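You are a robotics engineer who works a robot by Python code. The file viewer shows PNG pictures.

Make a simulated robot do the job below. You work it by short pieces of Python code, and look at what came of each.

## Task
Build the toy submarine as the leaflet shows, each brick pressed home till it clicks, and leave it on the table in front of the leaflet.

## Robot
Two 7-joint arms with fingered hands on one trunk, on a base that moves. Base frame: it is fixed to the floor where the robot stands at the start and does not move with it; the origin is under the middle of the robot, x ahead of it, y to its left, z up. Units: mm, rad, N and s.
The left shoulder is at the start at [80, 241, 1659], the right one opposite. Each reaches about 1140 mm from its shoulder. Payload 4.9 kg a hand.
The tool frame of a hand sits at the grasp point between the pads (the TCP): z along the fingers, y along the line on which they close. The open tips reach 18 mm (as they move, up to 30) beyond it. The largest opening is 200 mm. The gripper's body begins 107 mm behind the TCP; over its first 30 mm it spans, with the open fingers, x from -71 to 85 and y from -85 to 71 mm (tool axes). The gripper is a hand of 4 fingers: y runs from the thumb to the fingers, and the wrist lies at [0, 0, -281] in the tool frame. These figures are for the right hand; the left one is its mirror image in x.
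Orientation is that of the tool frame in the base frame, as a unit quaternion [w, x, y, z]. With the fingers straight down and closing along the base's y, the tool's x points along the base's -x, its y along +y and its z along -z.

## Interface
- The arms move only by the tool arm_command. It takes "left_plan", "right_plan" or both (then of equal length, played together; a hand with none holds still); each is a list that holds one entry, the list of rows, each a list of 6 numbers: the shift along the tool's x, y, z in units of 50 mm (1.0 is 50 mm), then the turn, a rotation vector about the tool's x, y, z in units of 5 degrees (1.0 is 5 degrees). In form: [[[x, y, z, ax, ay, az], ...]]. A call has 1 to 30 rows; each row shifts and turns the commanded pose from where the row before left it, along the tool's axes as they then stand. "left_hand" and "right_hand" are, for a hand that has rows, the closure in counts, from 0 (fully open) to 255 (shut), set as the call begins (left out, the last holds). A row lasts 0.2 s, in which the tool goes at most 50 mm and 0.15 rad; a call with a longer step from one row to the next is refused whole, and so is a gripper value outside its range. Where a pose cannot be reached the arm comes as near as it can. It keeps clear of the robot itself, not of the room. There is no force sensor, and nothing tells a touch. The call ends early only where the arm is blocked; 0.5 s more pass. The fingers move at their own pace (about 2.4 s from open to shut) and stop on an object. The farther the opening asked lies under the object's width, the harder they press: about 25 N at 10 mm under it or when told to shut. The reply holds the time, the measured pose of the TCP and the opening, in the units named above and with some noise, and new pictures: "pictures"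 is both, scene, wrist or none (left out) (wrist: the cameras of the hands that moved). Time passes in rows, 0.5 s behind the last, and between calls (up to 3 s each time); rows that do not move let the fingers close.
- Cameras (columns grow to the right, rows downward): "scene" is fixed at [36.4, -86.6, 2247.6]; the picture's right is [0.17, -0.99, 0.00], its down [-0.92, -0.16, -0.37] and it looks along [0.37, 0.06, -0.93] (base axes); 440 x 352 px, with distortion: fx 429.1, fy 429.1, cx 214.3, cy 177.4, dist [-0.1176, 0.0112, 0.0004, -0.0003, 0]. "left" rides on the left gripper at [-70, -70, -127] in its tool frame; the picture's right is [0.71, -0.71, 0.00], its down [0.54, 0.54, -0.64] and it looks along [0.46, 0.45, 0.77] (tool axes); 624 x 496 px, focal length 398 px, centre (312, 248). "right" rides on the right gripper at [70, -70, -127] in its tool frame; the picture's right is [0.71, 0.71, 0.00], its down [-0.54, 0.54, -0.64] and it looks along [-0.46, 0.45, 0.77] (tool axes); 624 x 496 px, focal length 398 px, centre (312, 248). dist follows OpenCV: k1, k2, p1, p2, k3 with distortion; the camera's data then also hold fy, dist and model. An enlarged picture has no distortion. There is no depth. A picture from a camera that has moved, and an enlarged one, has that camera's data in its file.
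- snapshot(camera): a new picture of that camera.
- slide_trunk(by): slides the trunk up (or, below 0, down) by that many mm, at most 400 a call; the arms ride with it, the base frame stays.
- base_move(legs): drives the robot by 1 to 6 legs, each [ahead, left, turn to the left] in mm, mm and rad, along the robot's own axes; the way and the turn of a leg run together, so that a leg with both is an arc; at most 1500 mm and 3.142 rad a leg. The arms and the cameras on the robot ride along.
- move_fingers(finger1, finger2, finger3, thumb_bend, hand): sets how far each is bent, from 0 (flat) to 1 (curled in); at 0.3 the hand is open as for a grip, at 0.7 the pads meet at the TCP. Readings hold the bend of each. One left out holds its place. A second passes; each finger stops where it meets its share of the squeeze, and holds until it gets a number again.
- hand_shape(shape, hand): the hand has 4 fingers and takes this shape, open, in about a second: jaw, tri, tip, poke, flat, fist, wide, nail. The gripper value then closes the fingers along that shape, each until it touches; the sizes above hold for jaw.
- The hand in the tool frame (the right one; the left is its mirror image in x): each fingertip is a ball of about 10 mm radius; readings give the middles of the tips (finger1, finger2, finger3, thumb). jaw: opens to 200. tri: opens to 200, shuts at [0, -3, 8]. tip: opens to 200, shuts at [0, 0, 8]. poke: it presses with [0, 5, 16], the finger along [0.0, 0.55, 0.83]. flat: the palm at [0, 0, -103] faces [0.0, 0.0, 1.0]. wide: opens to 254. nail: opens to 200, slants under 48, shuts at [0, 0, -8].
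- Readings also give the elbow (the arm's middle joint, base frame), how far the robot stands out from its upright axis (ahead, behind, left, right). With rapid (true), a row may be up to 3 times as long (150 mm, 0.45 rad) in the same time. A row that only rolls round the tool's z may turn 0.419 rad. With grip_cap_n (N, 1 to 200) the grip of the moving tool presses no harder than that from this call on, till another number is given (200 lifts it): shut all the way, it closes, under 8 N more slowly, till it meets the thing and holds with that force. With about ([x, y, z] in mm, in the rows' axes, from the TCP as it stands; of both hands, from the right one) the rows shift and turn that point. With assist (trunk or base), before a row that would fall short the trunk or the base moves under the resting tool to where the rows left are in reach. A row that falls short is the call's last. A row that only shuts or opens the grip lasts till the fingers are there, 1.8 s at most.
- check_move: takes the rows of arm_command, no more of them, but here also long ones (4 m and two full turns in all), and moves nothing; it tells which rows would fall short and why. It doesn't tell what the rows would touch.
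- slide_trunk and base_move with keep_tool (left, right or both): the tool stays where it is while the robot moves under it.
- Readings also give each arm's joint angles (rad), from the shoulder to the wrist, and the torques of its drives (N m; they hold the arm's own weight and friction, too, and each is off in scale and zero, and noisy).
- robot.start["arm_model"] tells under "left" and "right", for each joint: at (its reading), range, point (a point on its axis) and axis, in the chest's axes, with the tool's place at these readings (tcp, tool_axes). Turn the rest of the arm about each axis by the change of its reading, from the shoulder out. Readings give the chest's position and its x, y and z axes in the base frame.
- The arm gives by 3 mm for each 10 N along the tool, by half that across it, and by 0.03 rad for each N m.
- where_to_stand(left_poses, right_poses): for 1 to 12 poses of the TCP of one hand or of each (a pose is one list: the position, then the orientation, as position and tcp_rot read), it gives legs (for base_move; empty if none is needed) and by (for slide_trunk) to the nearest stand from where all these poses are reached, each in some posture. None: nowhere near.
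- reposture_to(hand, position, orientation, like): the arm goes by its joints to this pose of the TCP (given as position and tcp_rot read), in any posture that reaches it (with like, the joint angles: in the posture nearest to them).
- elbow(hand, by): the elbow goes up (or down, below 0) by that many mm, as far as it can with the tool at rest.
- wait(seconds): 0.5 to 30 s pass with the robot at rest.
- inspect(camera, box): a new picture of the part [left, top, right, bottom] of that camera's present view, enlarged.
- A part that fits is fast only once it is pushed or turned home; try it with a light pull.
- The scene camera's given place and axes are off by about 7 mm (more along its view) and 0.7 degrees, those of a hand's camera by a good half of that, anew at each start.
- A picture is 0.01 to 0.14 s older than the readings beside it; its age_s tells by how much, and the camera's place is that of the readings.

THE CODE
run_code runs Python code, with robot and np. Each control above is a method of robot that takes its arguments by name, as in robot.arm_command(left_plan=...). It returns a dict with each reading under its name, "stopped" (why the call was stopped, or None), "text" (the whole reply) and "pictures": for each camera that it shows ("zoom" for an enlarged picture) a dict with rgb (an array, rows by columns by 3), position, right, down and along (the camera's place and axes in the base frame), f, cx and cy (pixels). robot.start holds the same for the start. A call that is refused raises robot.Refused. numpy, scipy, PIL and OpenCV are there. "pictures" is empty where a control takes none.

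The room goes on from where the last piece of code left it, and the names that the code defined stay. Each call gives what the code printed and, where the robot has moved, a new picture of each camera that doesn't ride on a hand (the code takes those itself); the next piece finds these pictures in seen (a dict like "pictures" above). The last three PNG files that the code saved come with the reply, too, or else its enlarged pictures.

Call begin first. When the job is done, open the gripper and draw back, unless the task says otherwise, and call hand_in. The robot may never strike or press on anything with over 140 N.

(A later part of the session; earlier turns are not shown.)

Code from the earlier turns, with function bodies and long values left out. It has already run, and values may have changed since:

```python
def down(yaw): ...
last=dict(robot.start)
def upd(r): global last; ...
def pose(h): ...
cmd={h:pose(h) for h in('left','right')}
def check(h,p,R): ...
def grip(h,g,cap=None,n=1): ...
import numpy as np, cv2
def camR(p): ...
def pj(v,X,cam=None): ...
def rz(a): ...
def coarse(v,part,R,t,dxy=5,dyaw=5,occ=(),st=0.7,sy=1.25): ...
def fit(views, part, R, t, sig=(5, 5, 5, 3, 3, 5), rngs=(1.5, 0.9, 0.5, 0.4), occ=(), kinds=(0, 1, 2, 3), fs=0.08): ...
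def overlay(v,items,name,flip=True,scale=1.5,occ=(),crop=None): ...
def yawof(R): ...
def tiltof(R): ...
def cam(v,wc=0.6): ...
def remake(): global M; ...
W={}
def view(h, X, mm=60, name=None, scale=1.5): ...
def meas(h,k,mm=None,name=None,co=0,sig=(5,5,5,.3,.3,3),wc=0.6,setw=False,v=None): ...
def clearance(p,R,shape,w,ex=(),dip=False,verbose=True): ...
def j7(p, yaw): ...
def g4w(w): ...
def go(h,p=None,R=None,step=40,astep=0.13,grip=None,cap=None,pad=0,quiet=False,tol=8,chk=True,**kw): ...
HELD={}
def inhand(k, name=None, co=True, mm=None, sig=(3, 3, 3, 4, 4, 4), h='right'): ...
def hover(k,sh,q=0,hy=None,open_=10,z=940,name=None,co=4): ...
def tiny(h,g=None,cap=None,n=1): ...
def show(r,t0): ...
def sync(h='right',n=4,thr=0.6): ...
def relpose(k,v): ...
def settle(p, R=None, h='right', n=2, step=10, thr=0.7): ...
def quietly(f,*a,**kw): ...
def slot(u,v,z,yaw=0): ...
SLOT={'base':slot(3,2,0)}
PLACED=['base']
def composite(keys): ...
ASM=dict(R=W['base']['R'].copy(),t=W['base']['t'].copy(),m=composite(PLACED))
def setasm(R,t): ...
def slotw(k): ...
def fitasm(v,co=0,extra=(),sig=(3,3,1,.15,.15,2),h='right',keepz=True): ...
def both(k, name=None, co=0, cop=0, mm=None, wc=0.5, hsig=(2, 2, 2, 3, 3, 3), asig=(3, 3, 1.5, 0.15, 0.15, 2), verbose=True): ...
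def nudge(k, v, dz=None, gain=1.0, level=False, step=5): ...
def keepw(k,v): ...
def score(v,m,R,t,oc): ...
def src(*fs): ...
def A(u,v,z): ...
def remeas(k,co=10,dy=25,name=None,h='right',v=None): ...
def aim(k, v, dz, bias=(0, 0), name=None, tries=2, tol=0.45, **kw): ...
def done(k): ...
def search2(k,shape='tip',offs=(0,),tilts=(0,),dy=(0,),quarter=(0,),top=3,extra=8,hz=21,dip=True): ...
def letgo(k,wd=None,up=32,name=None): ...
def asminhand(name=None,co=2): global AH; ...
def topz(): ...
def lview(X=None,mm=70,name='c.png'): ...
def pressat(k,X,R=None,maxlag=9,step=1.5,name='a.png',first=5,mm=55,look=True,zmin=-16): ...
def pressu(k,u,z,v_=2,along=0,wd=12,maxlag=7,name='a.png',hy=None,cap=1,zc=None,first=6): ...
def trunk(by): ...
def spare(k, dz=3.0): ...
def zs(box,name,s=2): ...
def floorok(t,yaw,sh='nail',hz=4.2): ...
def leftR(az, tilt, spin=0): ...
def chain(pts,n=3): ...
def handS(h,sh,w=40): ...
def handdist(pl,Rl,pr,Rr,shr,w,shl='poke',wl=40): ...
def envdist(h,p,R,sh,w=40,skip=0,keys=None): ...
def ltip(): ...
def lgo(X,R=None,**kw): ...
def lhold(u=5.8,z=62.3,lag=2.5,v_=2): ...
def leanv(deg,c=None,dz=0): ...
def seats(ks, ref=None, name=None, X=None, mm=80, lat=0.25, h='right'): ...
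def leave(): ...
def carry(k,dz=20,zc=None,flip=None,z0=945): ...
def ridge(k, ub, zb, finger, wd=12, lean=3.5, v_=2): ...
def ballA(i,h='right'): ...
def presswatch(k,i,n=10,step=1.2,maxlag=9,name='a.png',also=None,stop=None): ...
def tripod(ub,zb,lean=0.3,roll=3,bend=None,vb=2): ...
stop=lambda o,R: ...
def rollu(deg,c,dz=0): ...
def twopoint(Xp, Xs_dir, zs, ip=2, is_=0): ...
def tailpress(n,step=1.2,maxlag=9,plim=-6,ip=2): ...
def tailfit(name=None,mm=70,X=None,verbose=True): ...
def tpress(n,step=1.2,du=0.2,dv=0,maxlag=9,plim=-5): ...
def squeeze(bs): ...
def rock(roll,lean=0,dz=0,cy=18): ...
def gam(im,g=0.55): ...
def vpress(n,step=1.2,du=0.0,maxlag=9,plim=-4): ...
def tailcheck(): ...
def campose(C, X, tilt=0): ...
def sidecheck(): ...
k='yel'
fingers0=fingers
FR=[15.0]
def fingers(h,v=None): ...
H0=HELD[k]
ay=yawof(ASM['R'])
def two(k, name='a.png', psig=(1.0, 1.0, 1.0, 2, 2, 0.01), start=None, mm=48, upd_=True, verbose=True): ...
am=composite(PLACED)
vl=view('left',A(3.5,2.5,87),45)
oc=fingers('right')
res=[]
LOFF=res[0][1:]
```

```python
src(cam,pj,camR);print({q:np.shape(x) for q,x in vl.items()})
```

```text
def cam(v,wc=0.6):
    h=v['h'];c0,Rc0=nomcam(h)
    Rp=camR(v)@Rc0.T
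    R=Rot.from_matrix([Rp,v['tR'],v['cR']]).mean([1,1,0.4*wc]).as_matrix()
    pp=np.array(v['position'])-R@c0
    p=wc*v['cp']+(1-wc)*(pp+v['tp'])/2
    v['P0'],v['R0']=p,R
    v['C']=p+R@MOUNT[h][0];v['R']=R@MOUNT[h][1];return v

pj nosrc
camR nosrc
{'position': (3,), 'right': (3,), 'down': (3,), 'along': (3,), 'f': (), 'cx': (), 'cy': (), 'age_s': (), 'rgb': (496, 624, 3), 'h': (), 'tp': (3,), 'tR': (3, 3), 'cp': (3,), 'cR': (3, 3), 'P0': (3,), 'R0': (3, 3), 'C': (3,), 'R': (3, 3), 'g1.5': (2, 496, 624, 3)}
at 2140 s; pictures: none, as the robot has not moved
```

```python
def two(k,name='a.png',psig=(1.0,1.0,1.0,2,2,.01),start=None,mm=48,upd_=True,verbose=True):
    # a round part against the model, from both hand cameras
    global LOFF
    m=M[W[k]['ty']];X=slotw(k)[1]+[0,0,m['h']/2];others=[q for q in PLACED if q!=k];am=composite(others)
    vr=cam(view('right',X-[0,0,4],mm),0.15);fo=fingers('right',vr)
    if start is None:Rh,th=HELD[k];Rw,tw=vr['R0']@Rh,vr['P0']+vr['R0']@th
    else:Rw,tw=ASM['R'].copy(),slotw(k)[1]+[0,0,start]
    oc=fo+[('p',m,Rw,tw)]
    Ra,ta=coarse(vr,am,ASM['R'],ASM['t'],2.5,1.0,oc);Ra,ta,ia=fit([vr],am,Ra,ta,sig=(3,3,1.5,.15,.15,2),occ=oc,rngs=(1.5,1,.6,.4));setasm(rz(yawof(Ra)),np.r_[ta[:2],ASM['t'][2]])
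    if start is not None:tw=ta+Ra@(SLOT[k][1]+[0,0,start])
    vl=view('left',X-[0,0,12],45);best=None;ex,ey=vl['R'][:,0],vl['R'][:,1]
    for a in LOFF[0]+np.arange(-2.1,2.2,0.7):
        for b in LOFF[1]+np.arange(-2.1,2.2,0.7):
            t0=ta+a*ex+b*ey;s=score(vl,am,Ra,t0,oc)
            if best is None or s>best[0]:best=(s,a,b,t0)
    Rl,tl,il=fit([vl],am,Ra,best[3],sig=(1.5,1.5,1.5,.15,.15,.15),occ=oc,rngs=(1.5,1,.6,.4));LOFF=((tl-ta)@ex,(tl-ta)@ey)
    dR=Ra@Rl.T;vl['C']=ta+dR@(vl['C']-tl);vl['R']=dR@vl['R']
    oc=fo+[('p',am,Ra,ta)];Rw,tw,i1=fit([vr,vl],m,Rw,tw,sig=psig,occ=oc,rngs=(1.2,1,.6,.4))
    if start is None and upd_:HELD[k]=(vr['R0'].T@Rw,vr['R0'].T@(tw-vr['P0']))
    e=Ra.T@(tw-ta)-SLOT[k][1];zz=Ra.T@Rw[:,2];tlt=np.degrees([-zz[1],zz[0]]).round(2)
    if verbose:print('z %.1f/%.1f'%(cmd['right'][0][2],pose('right')[0][2]),'e',e.round(2),'tilt',tlt,i1['n'],i1['med'],'| hand',HELD[k][1].round(2) if k in HELD else '','| asm',ta.round(1),'%.1f'%yawof(Ra),ia['med'],'L %.2f'%best[0],il['med'])
    if name:
        overlay(vr,[(m,Rw,tw)],name,occ=oc);overlay(vl,[(m,Rw,tw),(am,Ra,ta)],'c.png',occ=fo+[('p',m,Rw,tw)])
    vr['e']=e;vr['ey']=0;vr['tl']=tlt;return vr
v=two(k);v=two(k)
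```

```text
z 974.9/973.9 e [ 0.28 -0.39 12.61] tilt [-0.71 -2.93] 117 0.092 | hand [ 1.58 -0.85  4.18] | asm [539.2 244.9 861.7] 116.4 0.095 L 0.89 0.104
z 974.9/973.9 e [ 0.29 -0.39 12.6 ] tilt [-0.84 -3.26] 118 0.092 | hand [ 1.58 -0.82  4.18] | asm [539.2 244.8 861.7] 116.4 0.092 L 0.90 0.105
at 2140 s; pictures: a.png, c.png
```

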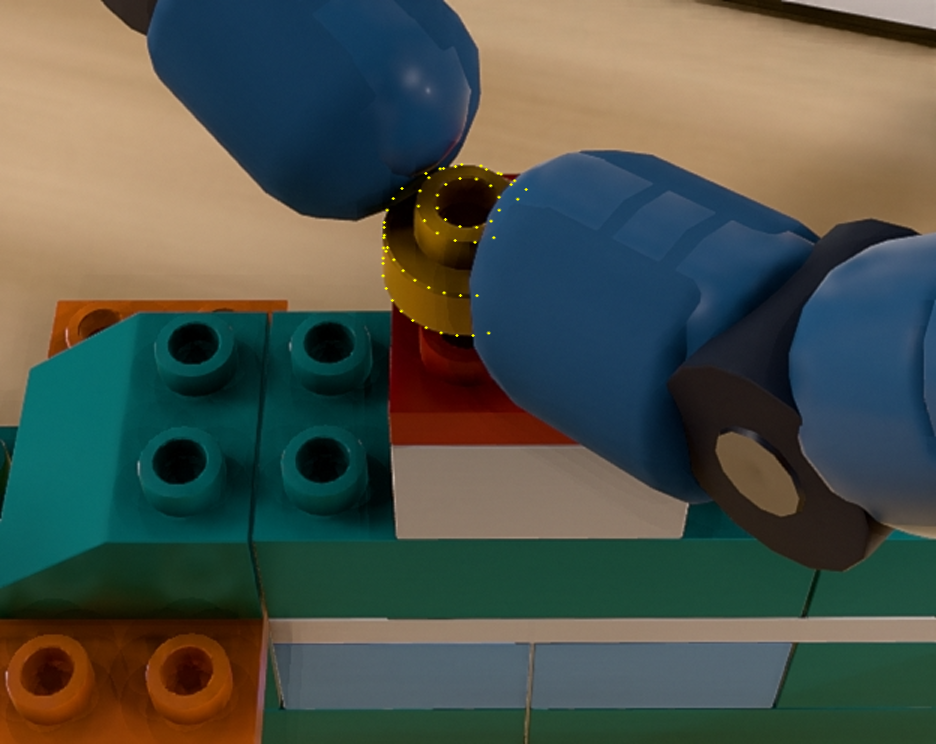

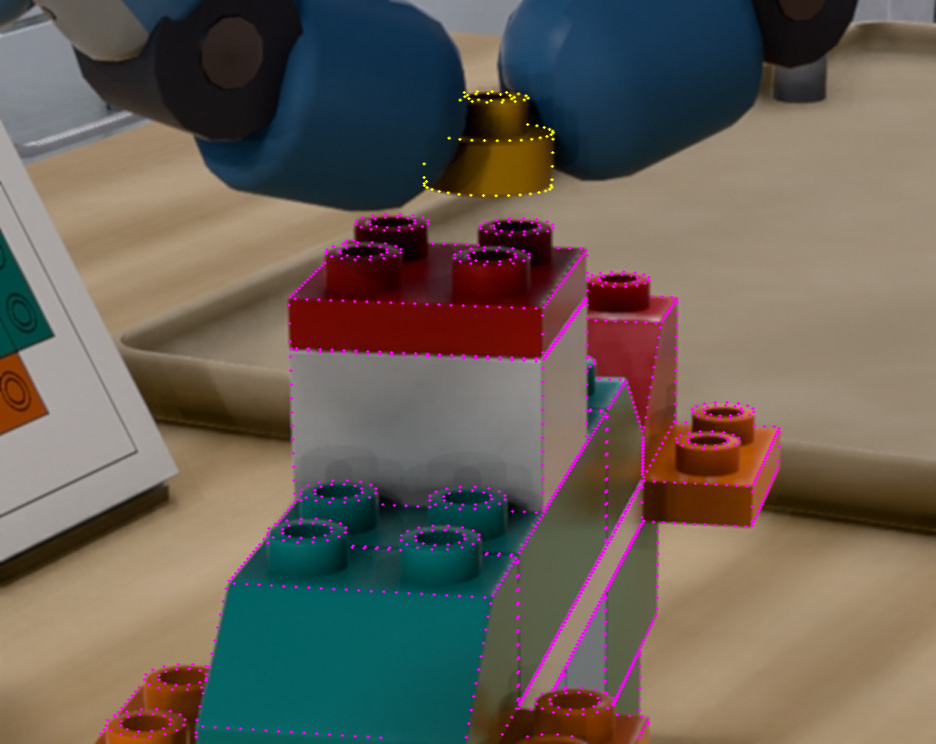

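```python
def aim2(k,v,dz,tries=3,tol=0.35,level=0.0):
    for i in range(tries):
        vv=dict(v);vv['tl']=np.array(v['tl'])*level*(i==0);nudge(k,vv,dz=dz,gain=1.0 if i==0 else 0.8,level=True);v=two(k)
        if abs(v['e'][:2]).max()<tol:break
    return v
def descend2(k,n,step=1.0,until=0.3,maxlag=3):
    for i in range(n):
        go('right',cmd['right'][0]-[0,0,step],quiet=True,pad=1);v=two(k)
        if v['e'][2]<until or pose('right')[0][2]-cmd['right'][0][2]>maxlag:break
    return v
v=aim2(k,v,6.5,level=0.75);sync(n=3)
v=descend2(k,3,step=1.0,until=3.9,maxlag=2.5)
```

```text
z 968.8/968.7 e [-0.27 -0.39  6.71] tilt [-0.47 -1.47] 115 0.084 | hand [ 1.62 -0.65  4.28] | asm [539.8 244.8 862. ] 116.4 0.093 L 0.87 0.1
z 968.6/968.6 e [-0.48 -0.07  6.6 ] tilt [-0.62 -1.22] 118 0.092 | hand [ 1.54 -0.66  4.28] | asm [539.7 244.9 862. ] 116.4 0.088 L 0.88 0.107
z 968.5/969.2 e [-0.06  0.61  6.73] tilt [-0.52 -0.91] 115 0.094 | hand [ 1.49 -0.72  4.31] | asm [540.5 245.1 861.9] 116.3 0.094 L 0.85 0.104
sync [-0.   -1.14  0.    0.26 -0.    0.  ]
z 967.5/967.6 e [0.42 0.01 5.22] tilt [-0.14 -0.82] 115 0.097 | hand [ 1.49 -0.71  4.36] | asm [539.9 244.6 861.6] 116.3 0.094 L 0.88 0.106
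z 966.5/966.9 e [0.01 0.91 4.06] tilt [ 0.04 -0.95] 118 0.086 | hand [ 1.46 -0.61  4.5 ] | asm [540.6 244.8 862. ] 116.3 0.094 L 0.86 0.104
z 965.5/966.4 e [0.07 0.5  3.7 ] tilt [-1.21 -1.  ] 119 0.083 | hand [ 1.39 -0.66  4.45] | asm [540.6 244.7 861.9] 116.3 0.089 L 0.87 0.108
at 2143 s; pictures: scene, a.png, c.png
```

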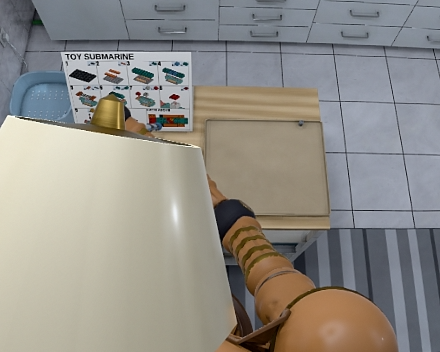

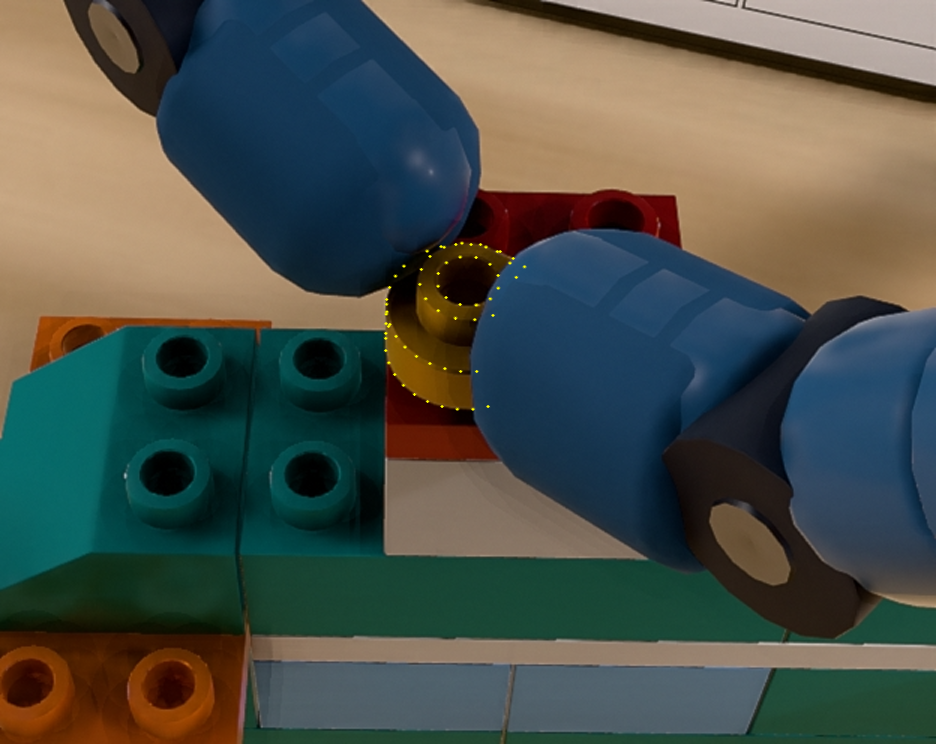

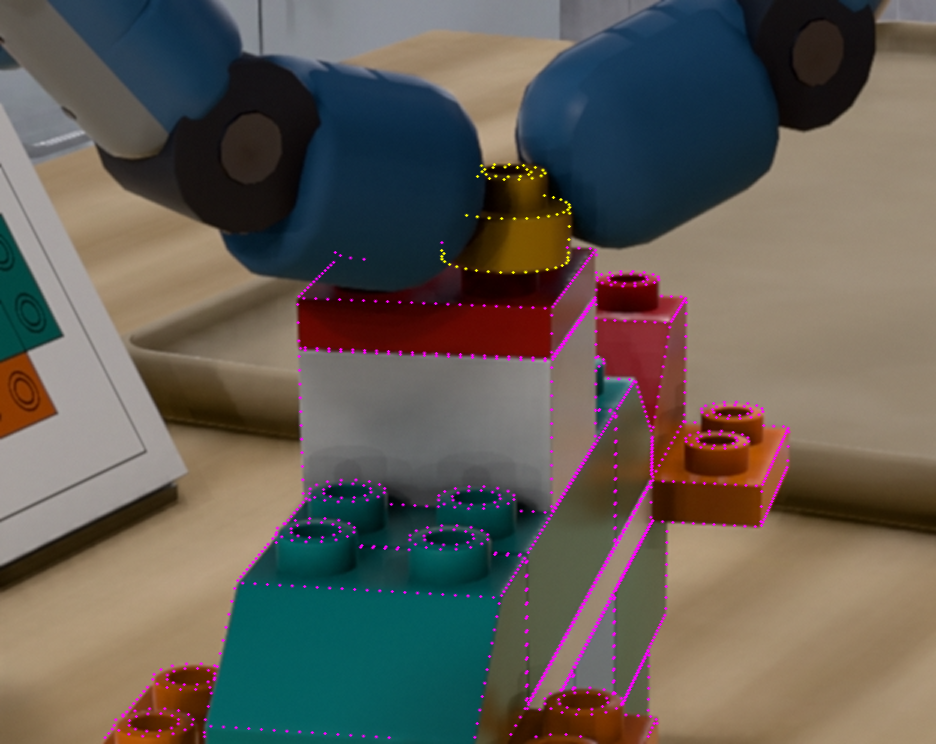

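```python
go('right',cmd['right'][0]+ASM['R']@np.array([0,-0.45,0]),quiet=True,pad=1);v=two(k)
for i in range(6):
    v=descend2(k,1,step=0.8,until=0.3,maxlag=4)
    if v['e'][2]<0.4 or abs(v['tl']).max()>6 or pose('right')[0][2]-cmd['right'][0][2]>4:break
show(last,0)
```

```text
z 965.5/966.4 e [0.08 0.52 3.75] tilt [-1.45 -0.78] 114 0.075 | hand [ 1.4  -0.65  4.39] | asm [540.6 244.8 861.9] 116.3 0.087 L 0.88 0.108
z 964.7/964.2 e [-0.06 -0.42  2.78] tilt [-2.93  0.48] 114 0.086 | hand [ 1.27 -0.63  4.49] | asm [540.3 244.8 861.2] 116.3 0.092 L 0.89 0.109
z 963.9/964.1 e [-0.05 -0.49  2.74] tilt [-3.12  0.78] 114 0.084 | hand [ 1.28 -0.67  4.39] | asm [540.3 244.8 861.1] 116.3 0.091 L 0.89 0.109
z 963.1/964.3 e [-0.01 -0.47  2.23] tilt [-2.32  0.86] 119 0.072 | hand [ 1.4  -0.8   4.03] | asm [539.9 244.7 861.5] 116.3 0.094 L 0.91 0.107
z 962.3/962.9 e [-0.06 -0.5   1.4 ] tilt [-1.96  0.41] 118 0.099 | hand [ 1.41 -0.78  4.08] | asm [539.4 245.2 861.5] 116.3 0.092 L 0.88 0.103
z 961.5/961.7 e [-0.05 -0.52  0.55] tilt [-1.97 -0.26] 113 0.078 | hand [ 1.47 -0.8   3.99] | asm [539.4 245.1 861.7] 116.3 0.088 L 0.90 0.108
z 960.7/961.3 e [ 0.06 -0.47  0.18] tilt [-2.83 -0.02] 114 0.09 | hand [ 1.3  -0.71  3.97] | asm [539.5 245.1 861.6] 116.3 0.094 L 0.89 0.102
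  t 2146.9 w 9.3 f2 (12.7 -8.4) th (-15.1 -8.1) f1 (132 -2) z 961.3
at 2147 s; pictures: scene, a.png, c.png
```

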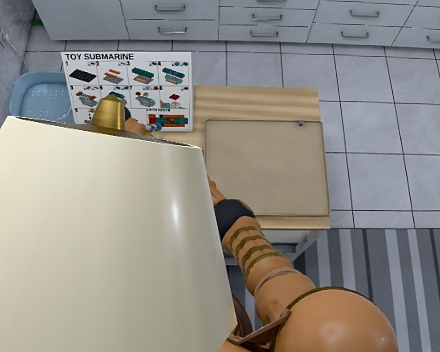

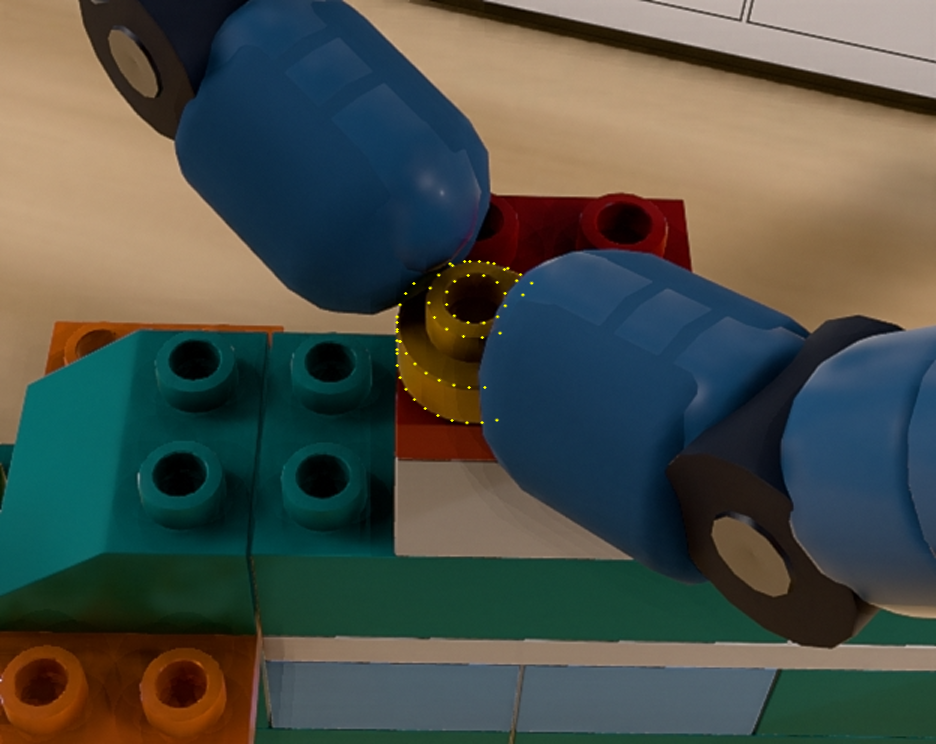

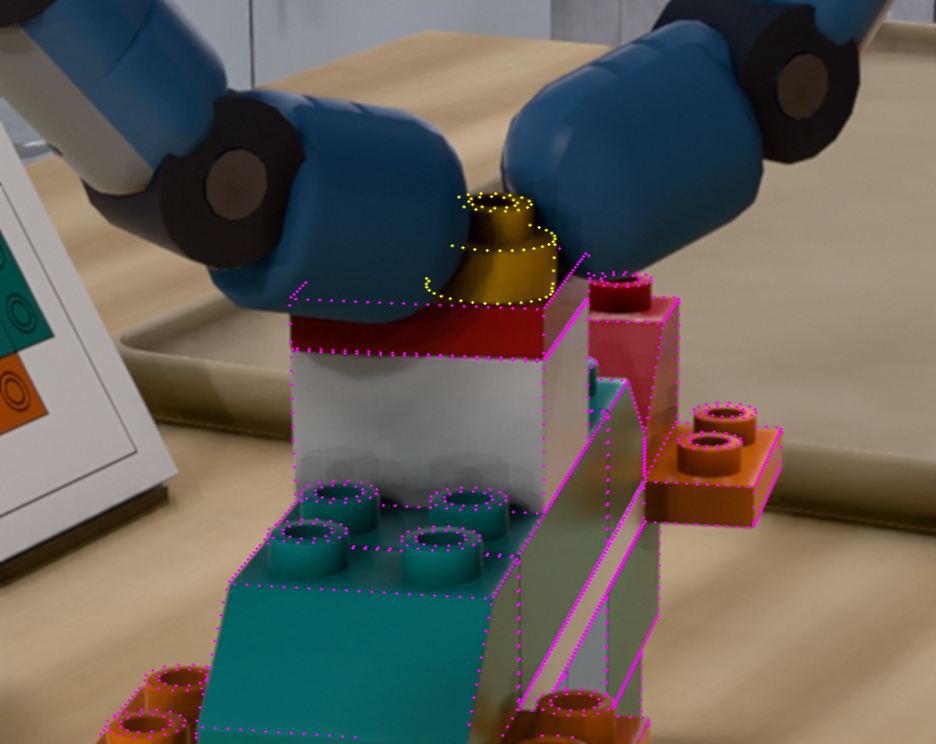

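```python
v=descend2(k,3,step=0.9,until=-1,maxlag=2.6)
lag=pose('right')[0][2]-cmd['right'][0][2]
go('right',cmd['right'][0]+[0,0,max(0,lag-0.5)],quiet=True,pad=1)
r=grip('right',g4w(26),cap=3,n=5);show(r,0)
go('right',cmd['right'][0]+[0,0,30],step=5,pad=1,quiet=True);grip('right',g4w(44),cap=3,n=4)
v=two(k,start=0.3,psig=(.4,.4,2,3,3,.01))
```

```text
z 959.8/961.0 e [ 0.08 -0.54 -0.1 ] tilt [-1.38 -1.51] 116 0.072 | hand [ 1.51 -0.7   3.81] | asm [539.6 244.9 861. ] 116.3 0.09 L 0.88 0.105
z 958.9/960.7 e [ 0.07 -0.5  -0.19] tilt [-0.81 -1.69] 112 0.101 | hand [ 1.5  -0.73  3.64] | asm [539.7 244.8 860.8] 116.2 0.091 L 0.90 0.103
z 958.0/960.7 e [ 0.11 -0.51 -0.17] tilt [-0.99 -1.9 ] 116 0.071 | hand [ 1.51 -0.71  3.58] | asm [539.7 244.8 860.7] 116.2 0.093 L 0.90 0.108
  t 2151.2 w 25.7 f2 (22.4 -7.1) th (-23.2 -8.6) f1 (147 -13) z 960.6
z 990.2/989.6 e [ 0.03 -0.13 -0.06] tilt [ 0.1 -0.6] 165 0.103 | hand [ 1.51 -0.71  3.58] | asm [539.2 244.5 861.9] 116.6 0.091 L 0.92 0.103
at 2154 s; pictures: scene, a.png, c.png
```

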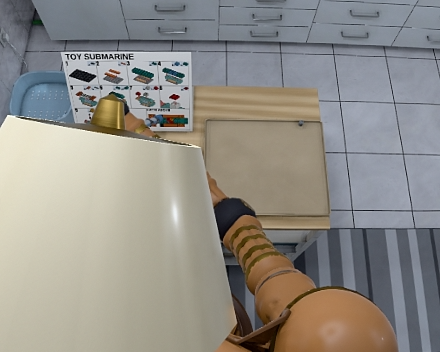

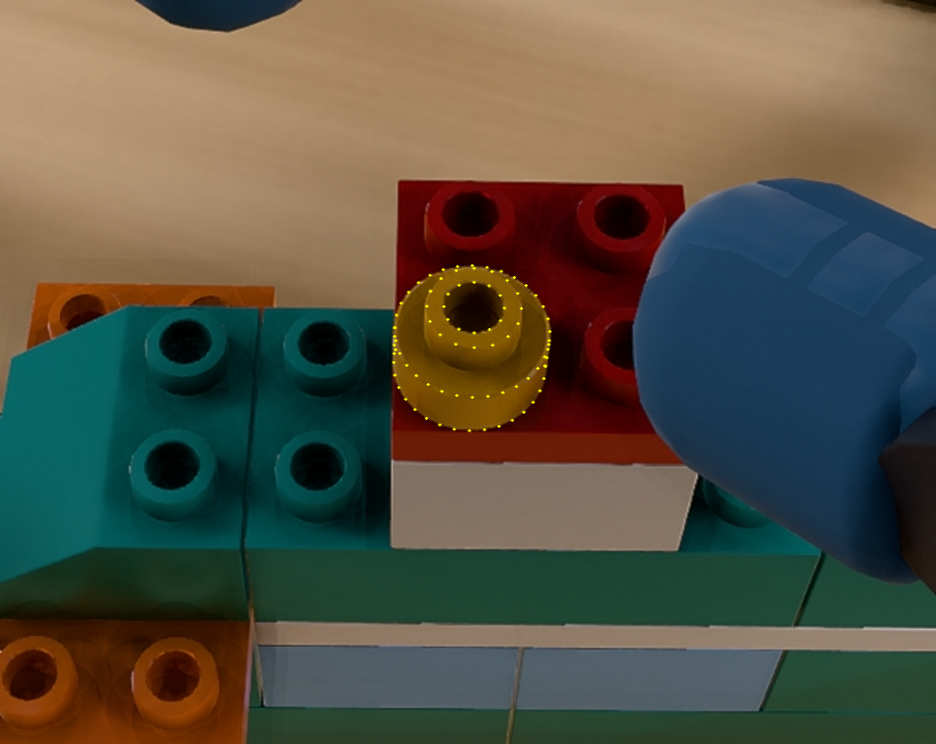

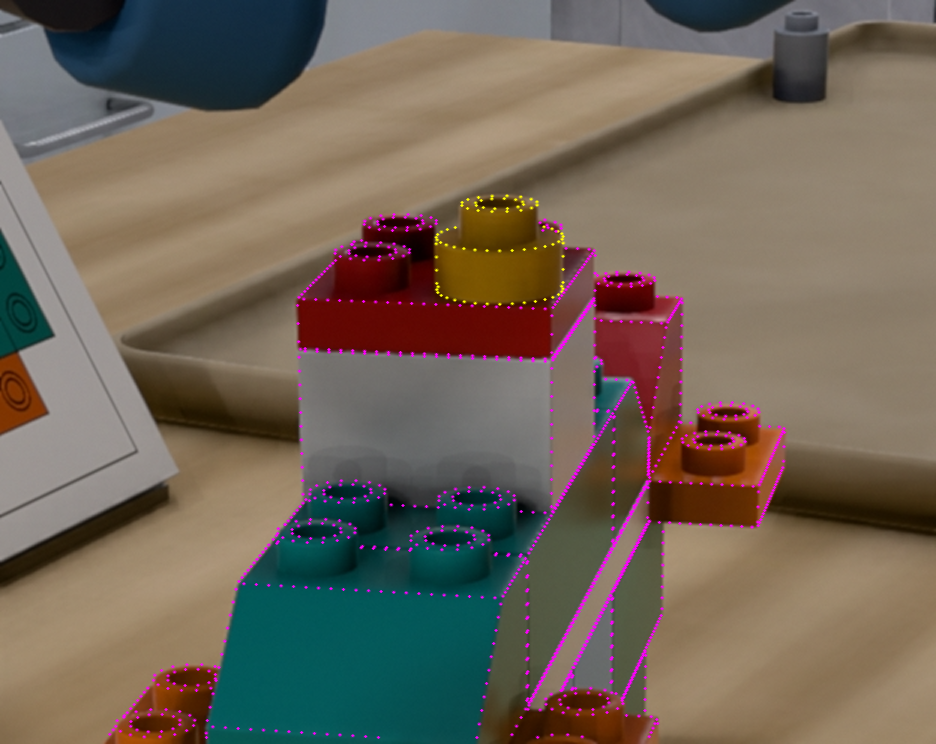

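```python
done(k);leave()
for k in('grayB','grayA'):
  print(k)
  for sh,hz in(('tip',21),('tip',24),('nail',11),('nail',14),('nail',16.6)):
    print(sh,hz,' '.join('%d:%.0f'%(y,clearance(W[k]['t']+[0,0,hz],down(y),sh,23,ex=[k],verbose=False,dip=True)) for y in range(-180,0,10)))
```

```text
grayB
tip 21 -180:-7 -170:-6 -160:-7 -150:-7 -140:-7 -130:-7 -120:-7 -110:-7 -100:-7 -90:-7 -80:-6 -70:-6 -60:-7 -50:-7 -40:-7 -30:-7 -20:-7 -10:-7
tip 24 -180:-4 -170:-4 -160:-4 -150:-4 -140:-4 -130:-4 -120:-4 -110:-4 -100:-4 -90:-4 -80:-4 -70:-4 -60:-4 -50:-4 -40:-4 -30:-4 -20:-4 -10:-4
nail 11 -180:1 -170:1 -160:-7 -150:1 -140:1 -130:2 -120:1 -110:1 -100:1 -90:-6 -80:1 -70:1 -60:1 -50:1 -40:1 -30:1 -20:1 -10:1
nail 14 -180:4 -170:4 -160:-4 -150:4 -140:4 -130:4 -120:4 -110:4 -100:4 -90:-4 -80:4 -70:4 -60:4 -50:4 -40:4 -30:4 -20:4 -10:4
nail 16.6 -180:7 -170:7 -160:-1 -150:7 -140:7 -130:7 -120:7 -110:7 -100:7 -90:-1 -80:7 -70:7 -60:7 -50:7 -40:7 -30:7 -20:7 -10:7
grayA
tip 21 -180:-6 -170:-3 -160:-5 -150:-7 -140:-7 -130:-6 -120:-4 -110:-3 -100:-1 -90:-0 -80:-0 -70:-0 -60:-1 -50:-2 -40:-4 -30:-6 -20:-7 -10:-7
tip 24 -180:-3 -170:-1 -160:-3 -150:-4 -140:-4 -130:-3 -120:-2 -110:-0 -100:1 -90:2 -80:2 -70:2 -60:1 -50:-0 -40:-2 -30:-3 -20:-4 -10:-4
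nail 11 -180:1 -170:3 -160:2 -150:1 -140:-2 -130:-6 -120:2 -110:3 -100:4 -90:0 -80:-4 -70:4 -60:4 -50:3 -40:2 -30:1 -20:1 -10:1
nail 14 -180:4 -170:6 -160:5 -150:4 -140:1 -130:-3 -120:5 -110:6 -100:6 -90:2 -80:-1 -70:7 -60:6 -50:6 -40:5 -30:4 -20:4 -10:4
nail 16.6 -180:7 -170:8 -160:7 -150:7 -140:3 -130:-1 -120:7 -110:8 -100:9 -90:4 -80:1 -70:9 -60:9 -50:8 -40:7 -30:7 -20:7 -10:7
at 2158 s; pictures: scene
```

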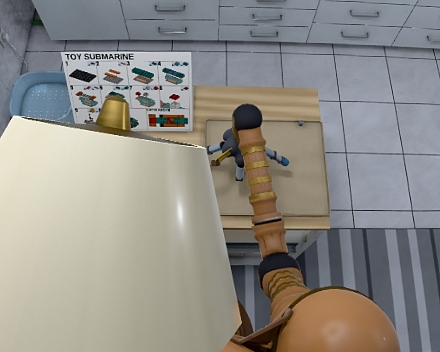

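```python
def roundgrip(k,hy,hz=14,cap=3,wc_=5,wd=24,lift=8,zh=945):
    w=W[k];hover(k,'nail',0,hy,wd-16,z=zh,name='a.png');grip('right',g4w(wd),cap=1,n=3)
    R=down(hy);p=w['t']+[0,0,hz];assert clearance(p,R,'nail',wd,ex=[k],dip=True)>2,'no room'
    settle(p+[0,0,14],R)
    v=quietly(meas,'right',k,co=2,sig=(5,5,.6,.15,.15,3),wc=.3);qq=relpose(k,v);p=cmd['right'][0]+R@qq+[0,0,hz];print('hand to part',qq)
    go('right',p,step=3,pad=1,quiet=True)
    for i in range(2):
        v=quietly(meas,'right',k,co=1.5,sig=(5,5,.6,.15,.15,3),wc=0,name='a.png');qq=relpose(k,v);d=R@qq+[0,0,hz];print('before',qq)
        if abs(d[:2]).max()<0.7 or i:break
        p=p+d*[.8,.8,.5];go('right',p,step=3,pad=1,quiet=True)
    t0=last['time_s'];show(last,t0);r=tiny('right',g4w(wc_),cap,n=3)
    for i in range(2):r=upd(robot.wait(seconds=0.7));show(r,t0)
    v=quietly(meas,'right',k,co=2,sig=(5,5,.6,3,3,8),name='b.png',wc=0);print('closed',relpose(k,v),tiltof(v['fit'][0]))
    HELD[k]=(v['R0'].T@v['fit'][0],relpose(k,v))
    go('right',p+[0,0,lift],step=3,pad=1,quiet=True);show(last,t0)
    v=inhand(k,'c.png',sig=(2,2,.8,3,3,1));r=upd(robot.wait(seconds=2));show(r,t0);v=inhand(k,'c.png',co=False,sig=(2,2,.8,3,3,1))
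k='grayB';print(j7(W[k]['t'],-50),j7(W[k]['t'],-130));check('right',W[k]['t']*[1,1,0]+[0,0,945],down(-50))
roundgrip(k,-50)
```

```text
-0.32750648468903365 1.06875691690643
every row is in reach
right fingertips at the last pose, as now bent (base frame): [[352.0, 96.0, 959.0], [471.0, 5.0, 953.0], [541.0, -128.0, 959.0], [422.0, -37.0, 954.0]]
grayB [444.5  -17.2  866.37] yaw 0.00 tilt [0. 0.] 102 0.098 [0.17 0.06 0.29]
  clear: [('rim3', 4.0, (0, -21)), ('rim0', 4.3, (0, 36)), ('oplB', 119.5, (0, 68)), ('slR', 132.3, (0, 68))]
hand to part [-0.1   1.45 28.76]
before [ 0.4  -0.4  14.16]
  t 0.0 w 24.2 f2 (22.2 -7.4) th (-21.8 -8.1) f1 (147 -13) z 880.2
  t 2.7 w 9.9 f2 (14.7 -7.7) th (-15.3 -7.8) f1 (132 -3) z 880.0
  t 3.4 w 9.9 f2 (14.7 -7.7) th (-15.3 -7.8) f1 (132 -3) z 879.9
closed [ 0.32  0.62 13.9 ] [ 0.38 -0.33]
  t 4.2 w 9.8 f2 (14.7 -7.7) th (-13.8 -8.3) f1 (132 -3) z 887.6
in hand grayB [ 1.25 -0.59 14.05] rel yaw 50.03 tilt(world) [ 0.75 -1.7 ] z 873.8 {'n': 68, 'med': 0.084, 'sd': array([0.52, 0.11, 0.67, 0.39, 0.72, 0.01])}
  t 6.2 w 9.8 f2 (14.7 -7.7) th (-13.8 -8.3) f1 (132 -3) z 887.5
in hand grayB [ 1.16 -0.5  14.2 ] rel yaw 50.03 tilt(world) [ 0.78 -1.79] z 873.7 {'n': 68, 'med': 0.066, 'sd': array([0.5 , 0.11, 0.66, 0.39, 0.68, 0.01])}
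at 2172 s; pictures: scene, a.png, b.png, c.png
```

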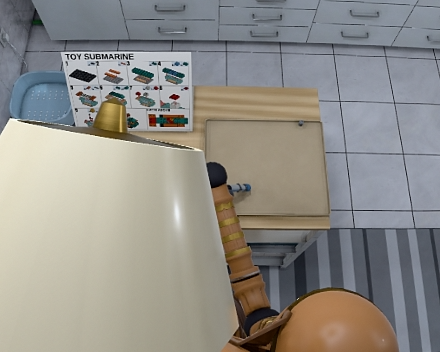

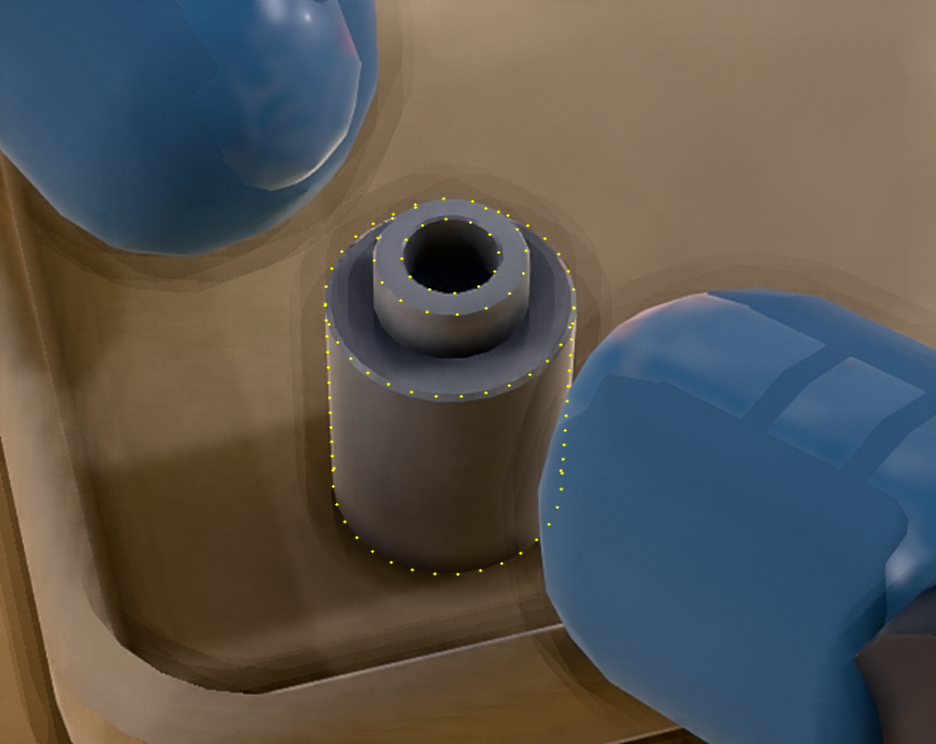

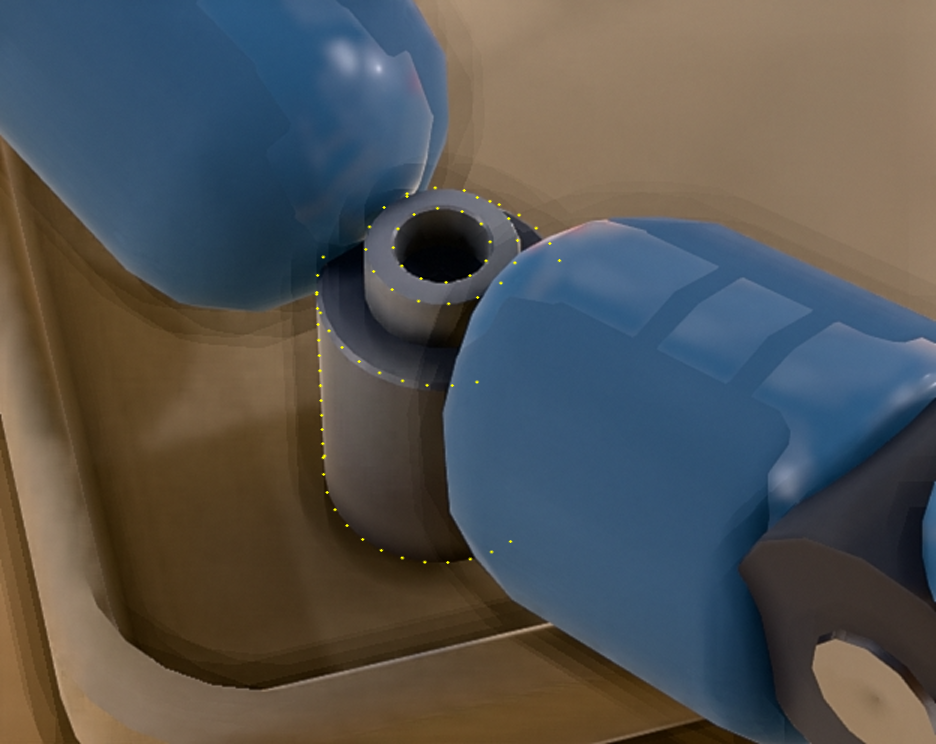

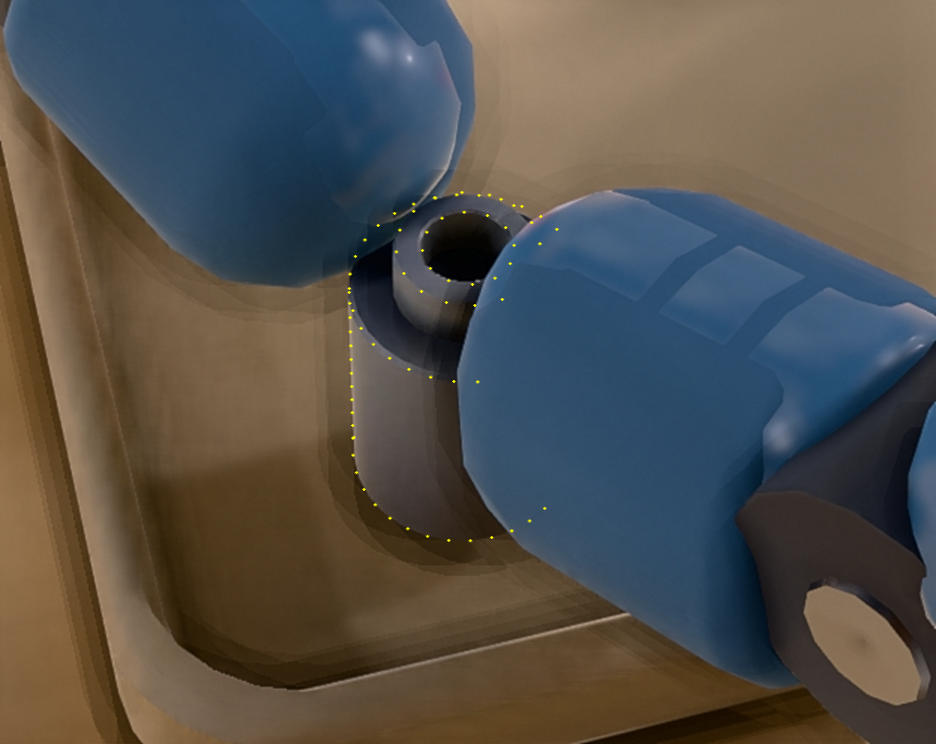

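```python
SLOT[k]=slot(2.5,1.5,96,0);ay=yawof(ASM['R']);carry(k,16,flip=ay-135,z0=950);spare(k)
v=both(k,co=4,hsig=(.6,.6,.5,2,2,1));v=two(k);v=two(k)
```

```text
hy -18.378628025551407 [('redpl', 14.3), ('yel', 17.5), ('w22', 20.6)] [-0.443, 0.609, -0.572, 1.18, 0.333, -1.709, -0.276]
spare [(72.6, 'slA'), (85.3, 'oplB')] [132.5, 0.2, -3.1] [-135.0, 0.1, -3.7]
z 987.3/985.8 e [ 0.65  0.27 14.36] yaw 0.00 tilt [-2.04 -1.11] | hand [ 1.03 -0.72 14.32] 66 0.101 | asm [538.8  243.99 862.  ] 116.49 [-0.33  0.41] 1234 0.11
z 987.3/985.8 e [ 0.53  0.14 14.25] tilt [-2.07 -0.48] 91 0.098 | hand [ 0.89 -0.74 14.38] | asm [538.6 244.6 861.6] 116.5 0.095 L 0.91 0.104
z 987.3/985.8 e [ 0.59 -0.19 13.41] tilt [-0.78 -0.25] 91 0.115 | hand [ 0.66 -0.5  15.23] | asm [538.6 244.6 861.6] 116.5 0.094 L 0.91 0.108
at 2179 s; pictures: scene, a.png, c.png
```

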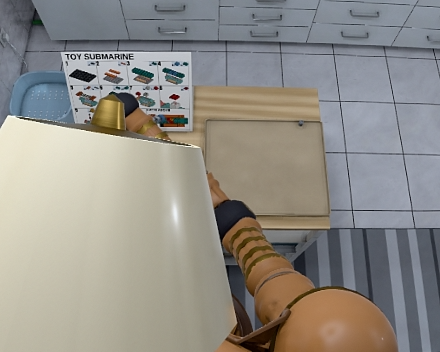

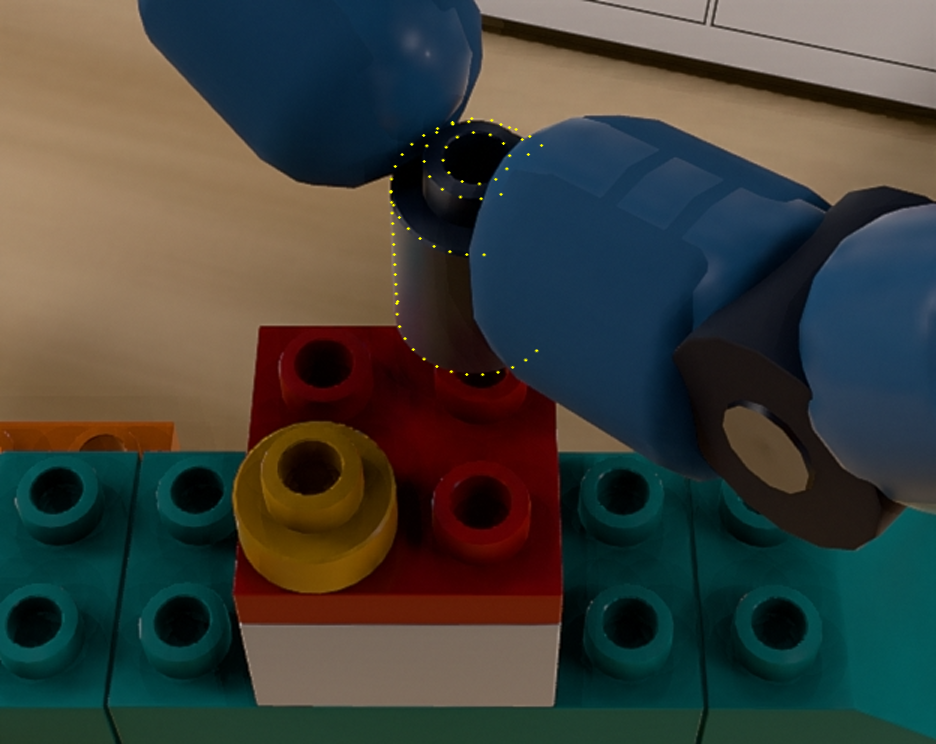

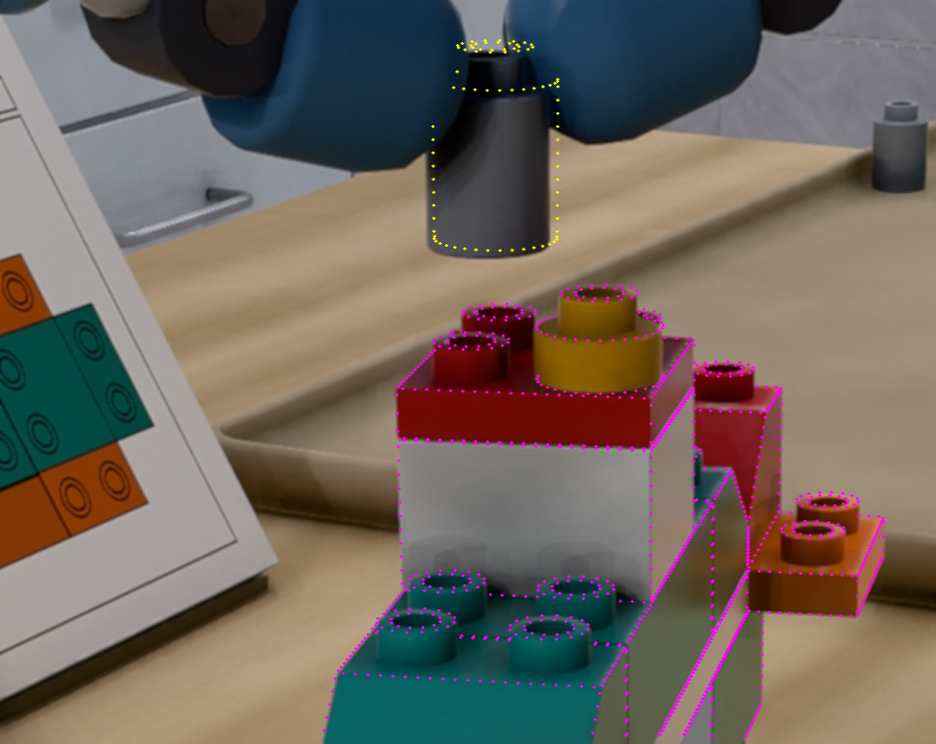

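```python
Rh,th=HELD[k];HELD[k]=(Rh,th+np.array([-0.46,0.45,0.77])*1.0)
for i in range(3):v=two(k,psig=(2,2,2,3,3,.01))
show(last,0)
```

```text
z 987.3/985.8 e [ 0.74 -1.05 12.34] tilt [-0.38 -0.84] 134 0.11 | hand [ 0.16  0.2  16.32] | asm [538.6 244.6 861.6] 116.5 0.094 L 0.92 0.11
z 987.3/985.8 e [ 0.74 -1.06 12.33] tilt [-0.41 -0.86] 135 0.105 | hand [ 0.16  0.21 16.32] | asm [538.6 244.6 861.6] 116.5 0.093 L 0.92 0.107
z 987.3/985.8 e [ 0.75 -1.06 12.32] tilt [-0.45 -0.83] 134 0.106 | hand [ 0.15  0.23 16.35] | asm [538.6 244.7 861.6] 116.5 0.092 L 0.91 0.108
  t 2179.3 w 9.7 f2 (14.4 -7.8) th (-13.8 -8.3) f1 (132 -3) z 985.8
at 2179 s; pictures: a.png, c.png
```

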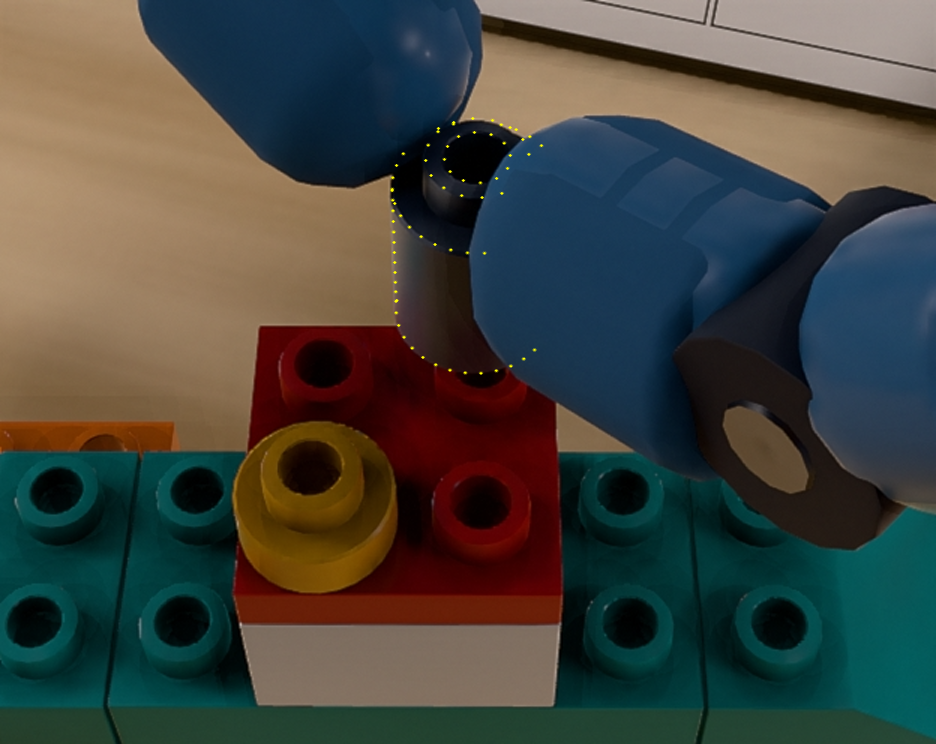

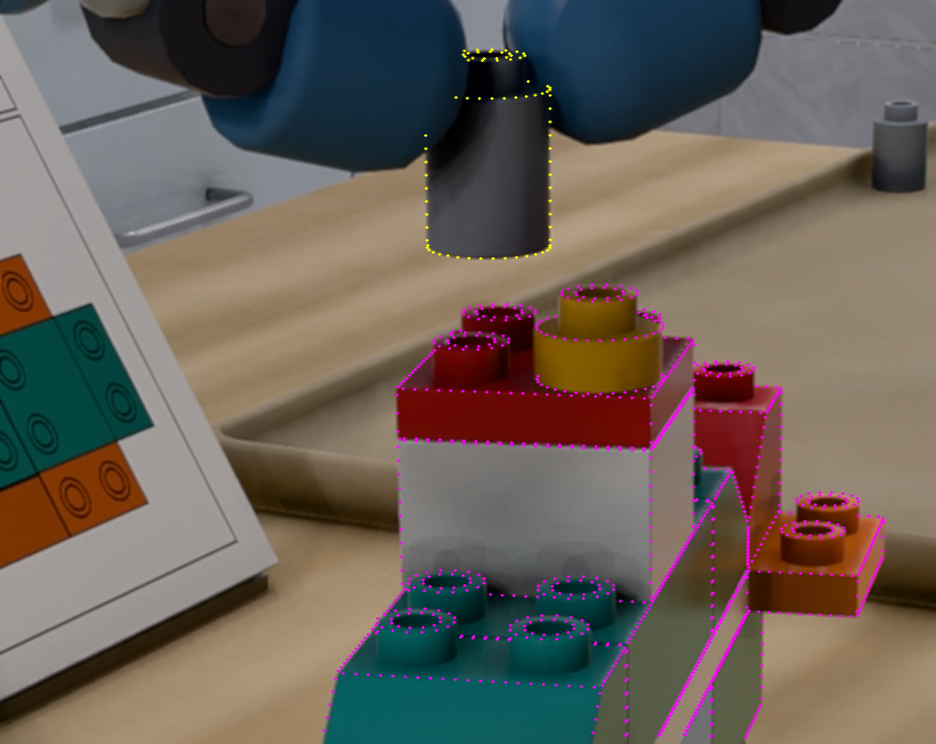

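```python
v=aim2(k,v,6.2,tries=4,tol=0.3);sync(n=3)
for i in range(3):
    v=descend2(k,1,step=0.9,until=3.9,maxlag=2.5)
    if v['e'][2]<4:break
    if abs(v['e'][:2]).max()>0.45:
        nudge(k,v,dz=None,gain=0.7);v=two(k)
```

```text
z 981.2/980.5 e [-0.66 -0.34  6.06] tilt [-0.59 -1.73] 135 0.112 | hand [ 0.26  0.43 16.44] | asm [538.9 244.9 862.6] 116.5 0.102 L 0.91 0.109
z 981.3/979.8 e [-0.07  0.16  6.42] tilt [-0.53 -1.37] 138 0.104 | hand [ 0.27  0.39 16.38] | asm [539.2 244.3 861.8] 116.5 0.102 L 0.90 0.102
z 980.4/979.5 e [0.22 0.17 5.53] tilt [-0.38 -1.22] 137 0.096 | hand [ 0.36  0.3  16.27] | asm [538.9 244.5 861.5] 116.5 0.103 L 0.91 0.109
z 979.5/978.9 e [-0.49  0.15  4.74] tilt [-0.38 -1.46] 137 0.091 | hand [ 0.34  0.35 16.31] | asm [538.6 243.7 862. ] 116.5 0.102 L 0.91 0.105
z 979.5/979.0 e [-0.15 -0.13  4.84] tilt [-0.72 -1.63] 139 0.104 | hand [ 0.32  0.43 16.26] | asm [538.6 243.7 862. ] 116.5 0.102 L 0.89 0.106
z 978.6/977.7 e [ 0.14 -0.17  3.78] tilt [-0.48 -1.36] 137 0.108 | hand [ 0.41  0.33 16.22] | asm [539.2 245.  862.2] 116.6 0.104 L 0.92 0.108
at 2183 s; pictures: scene, a.png, c.png
```

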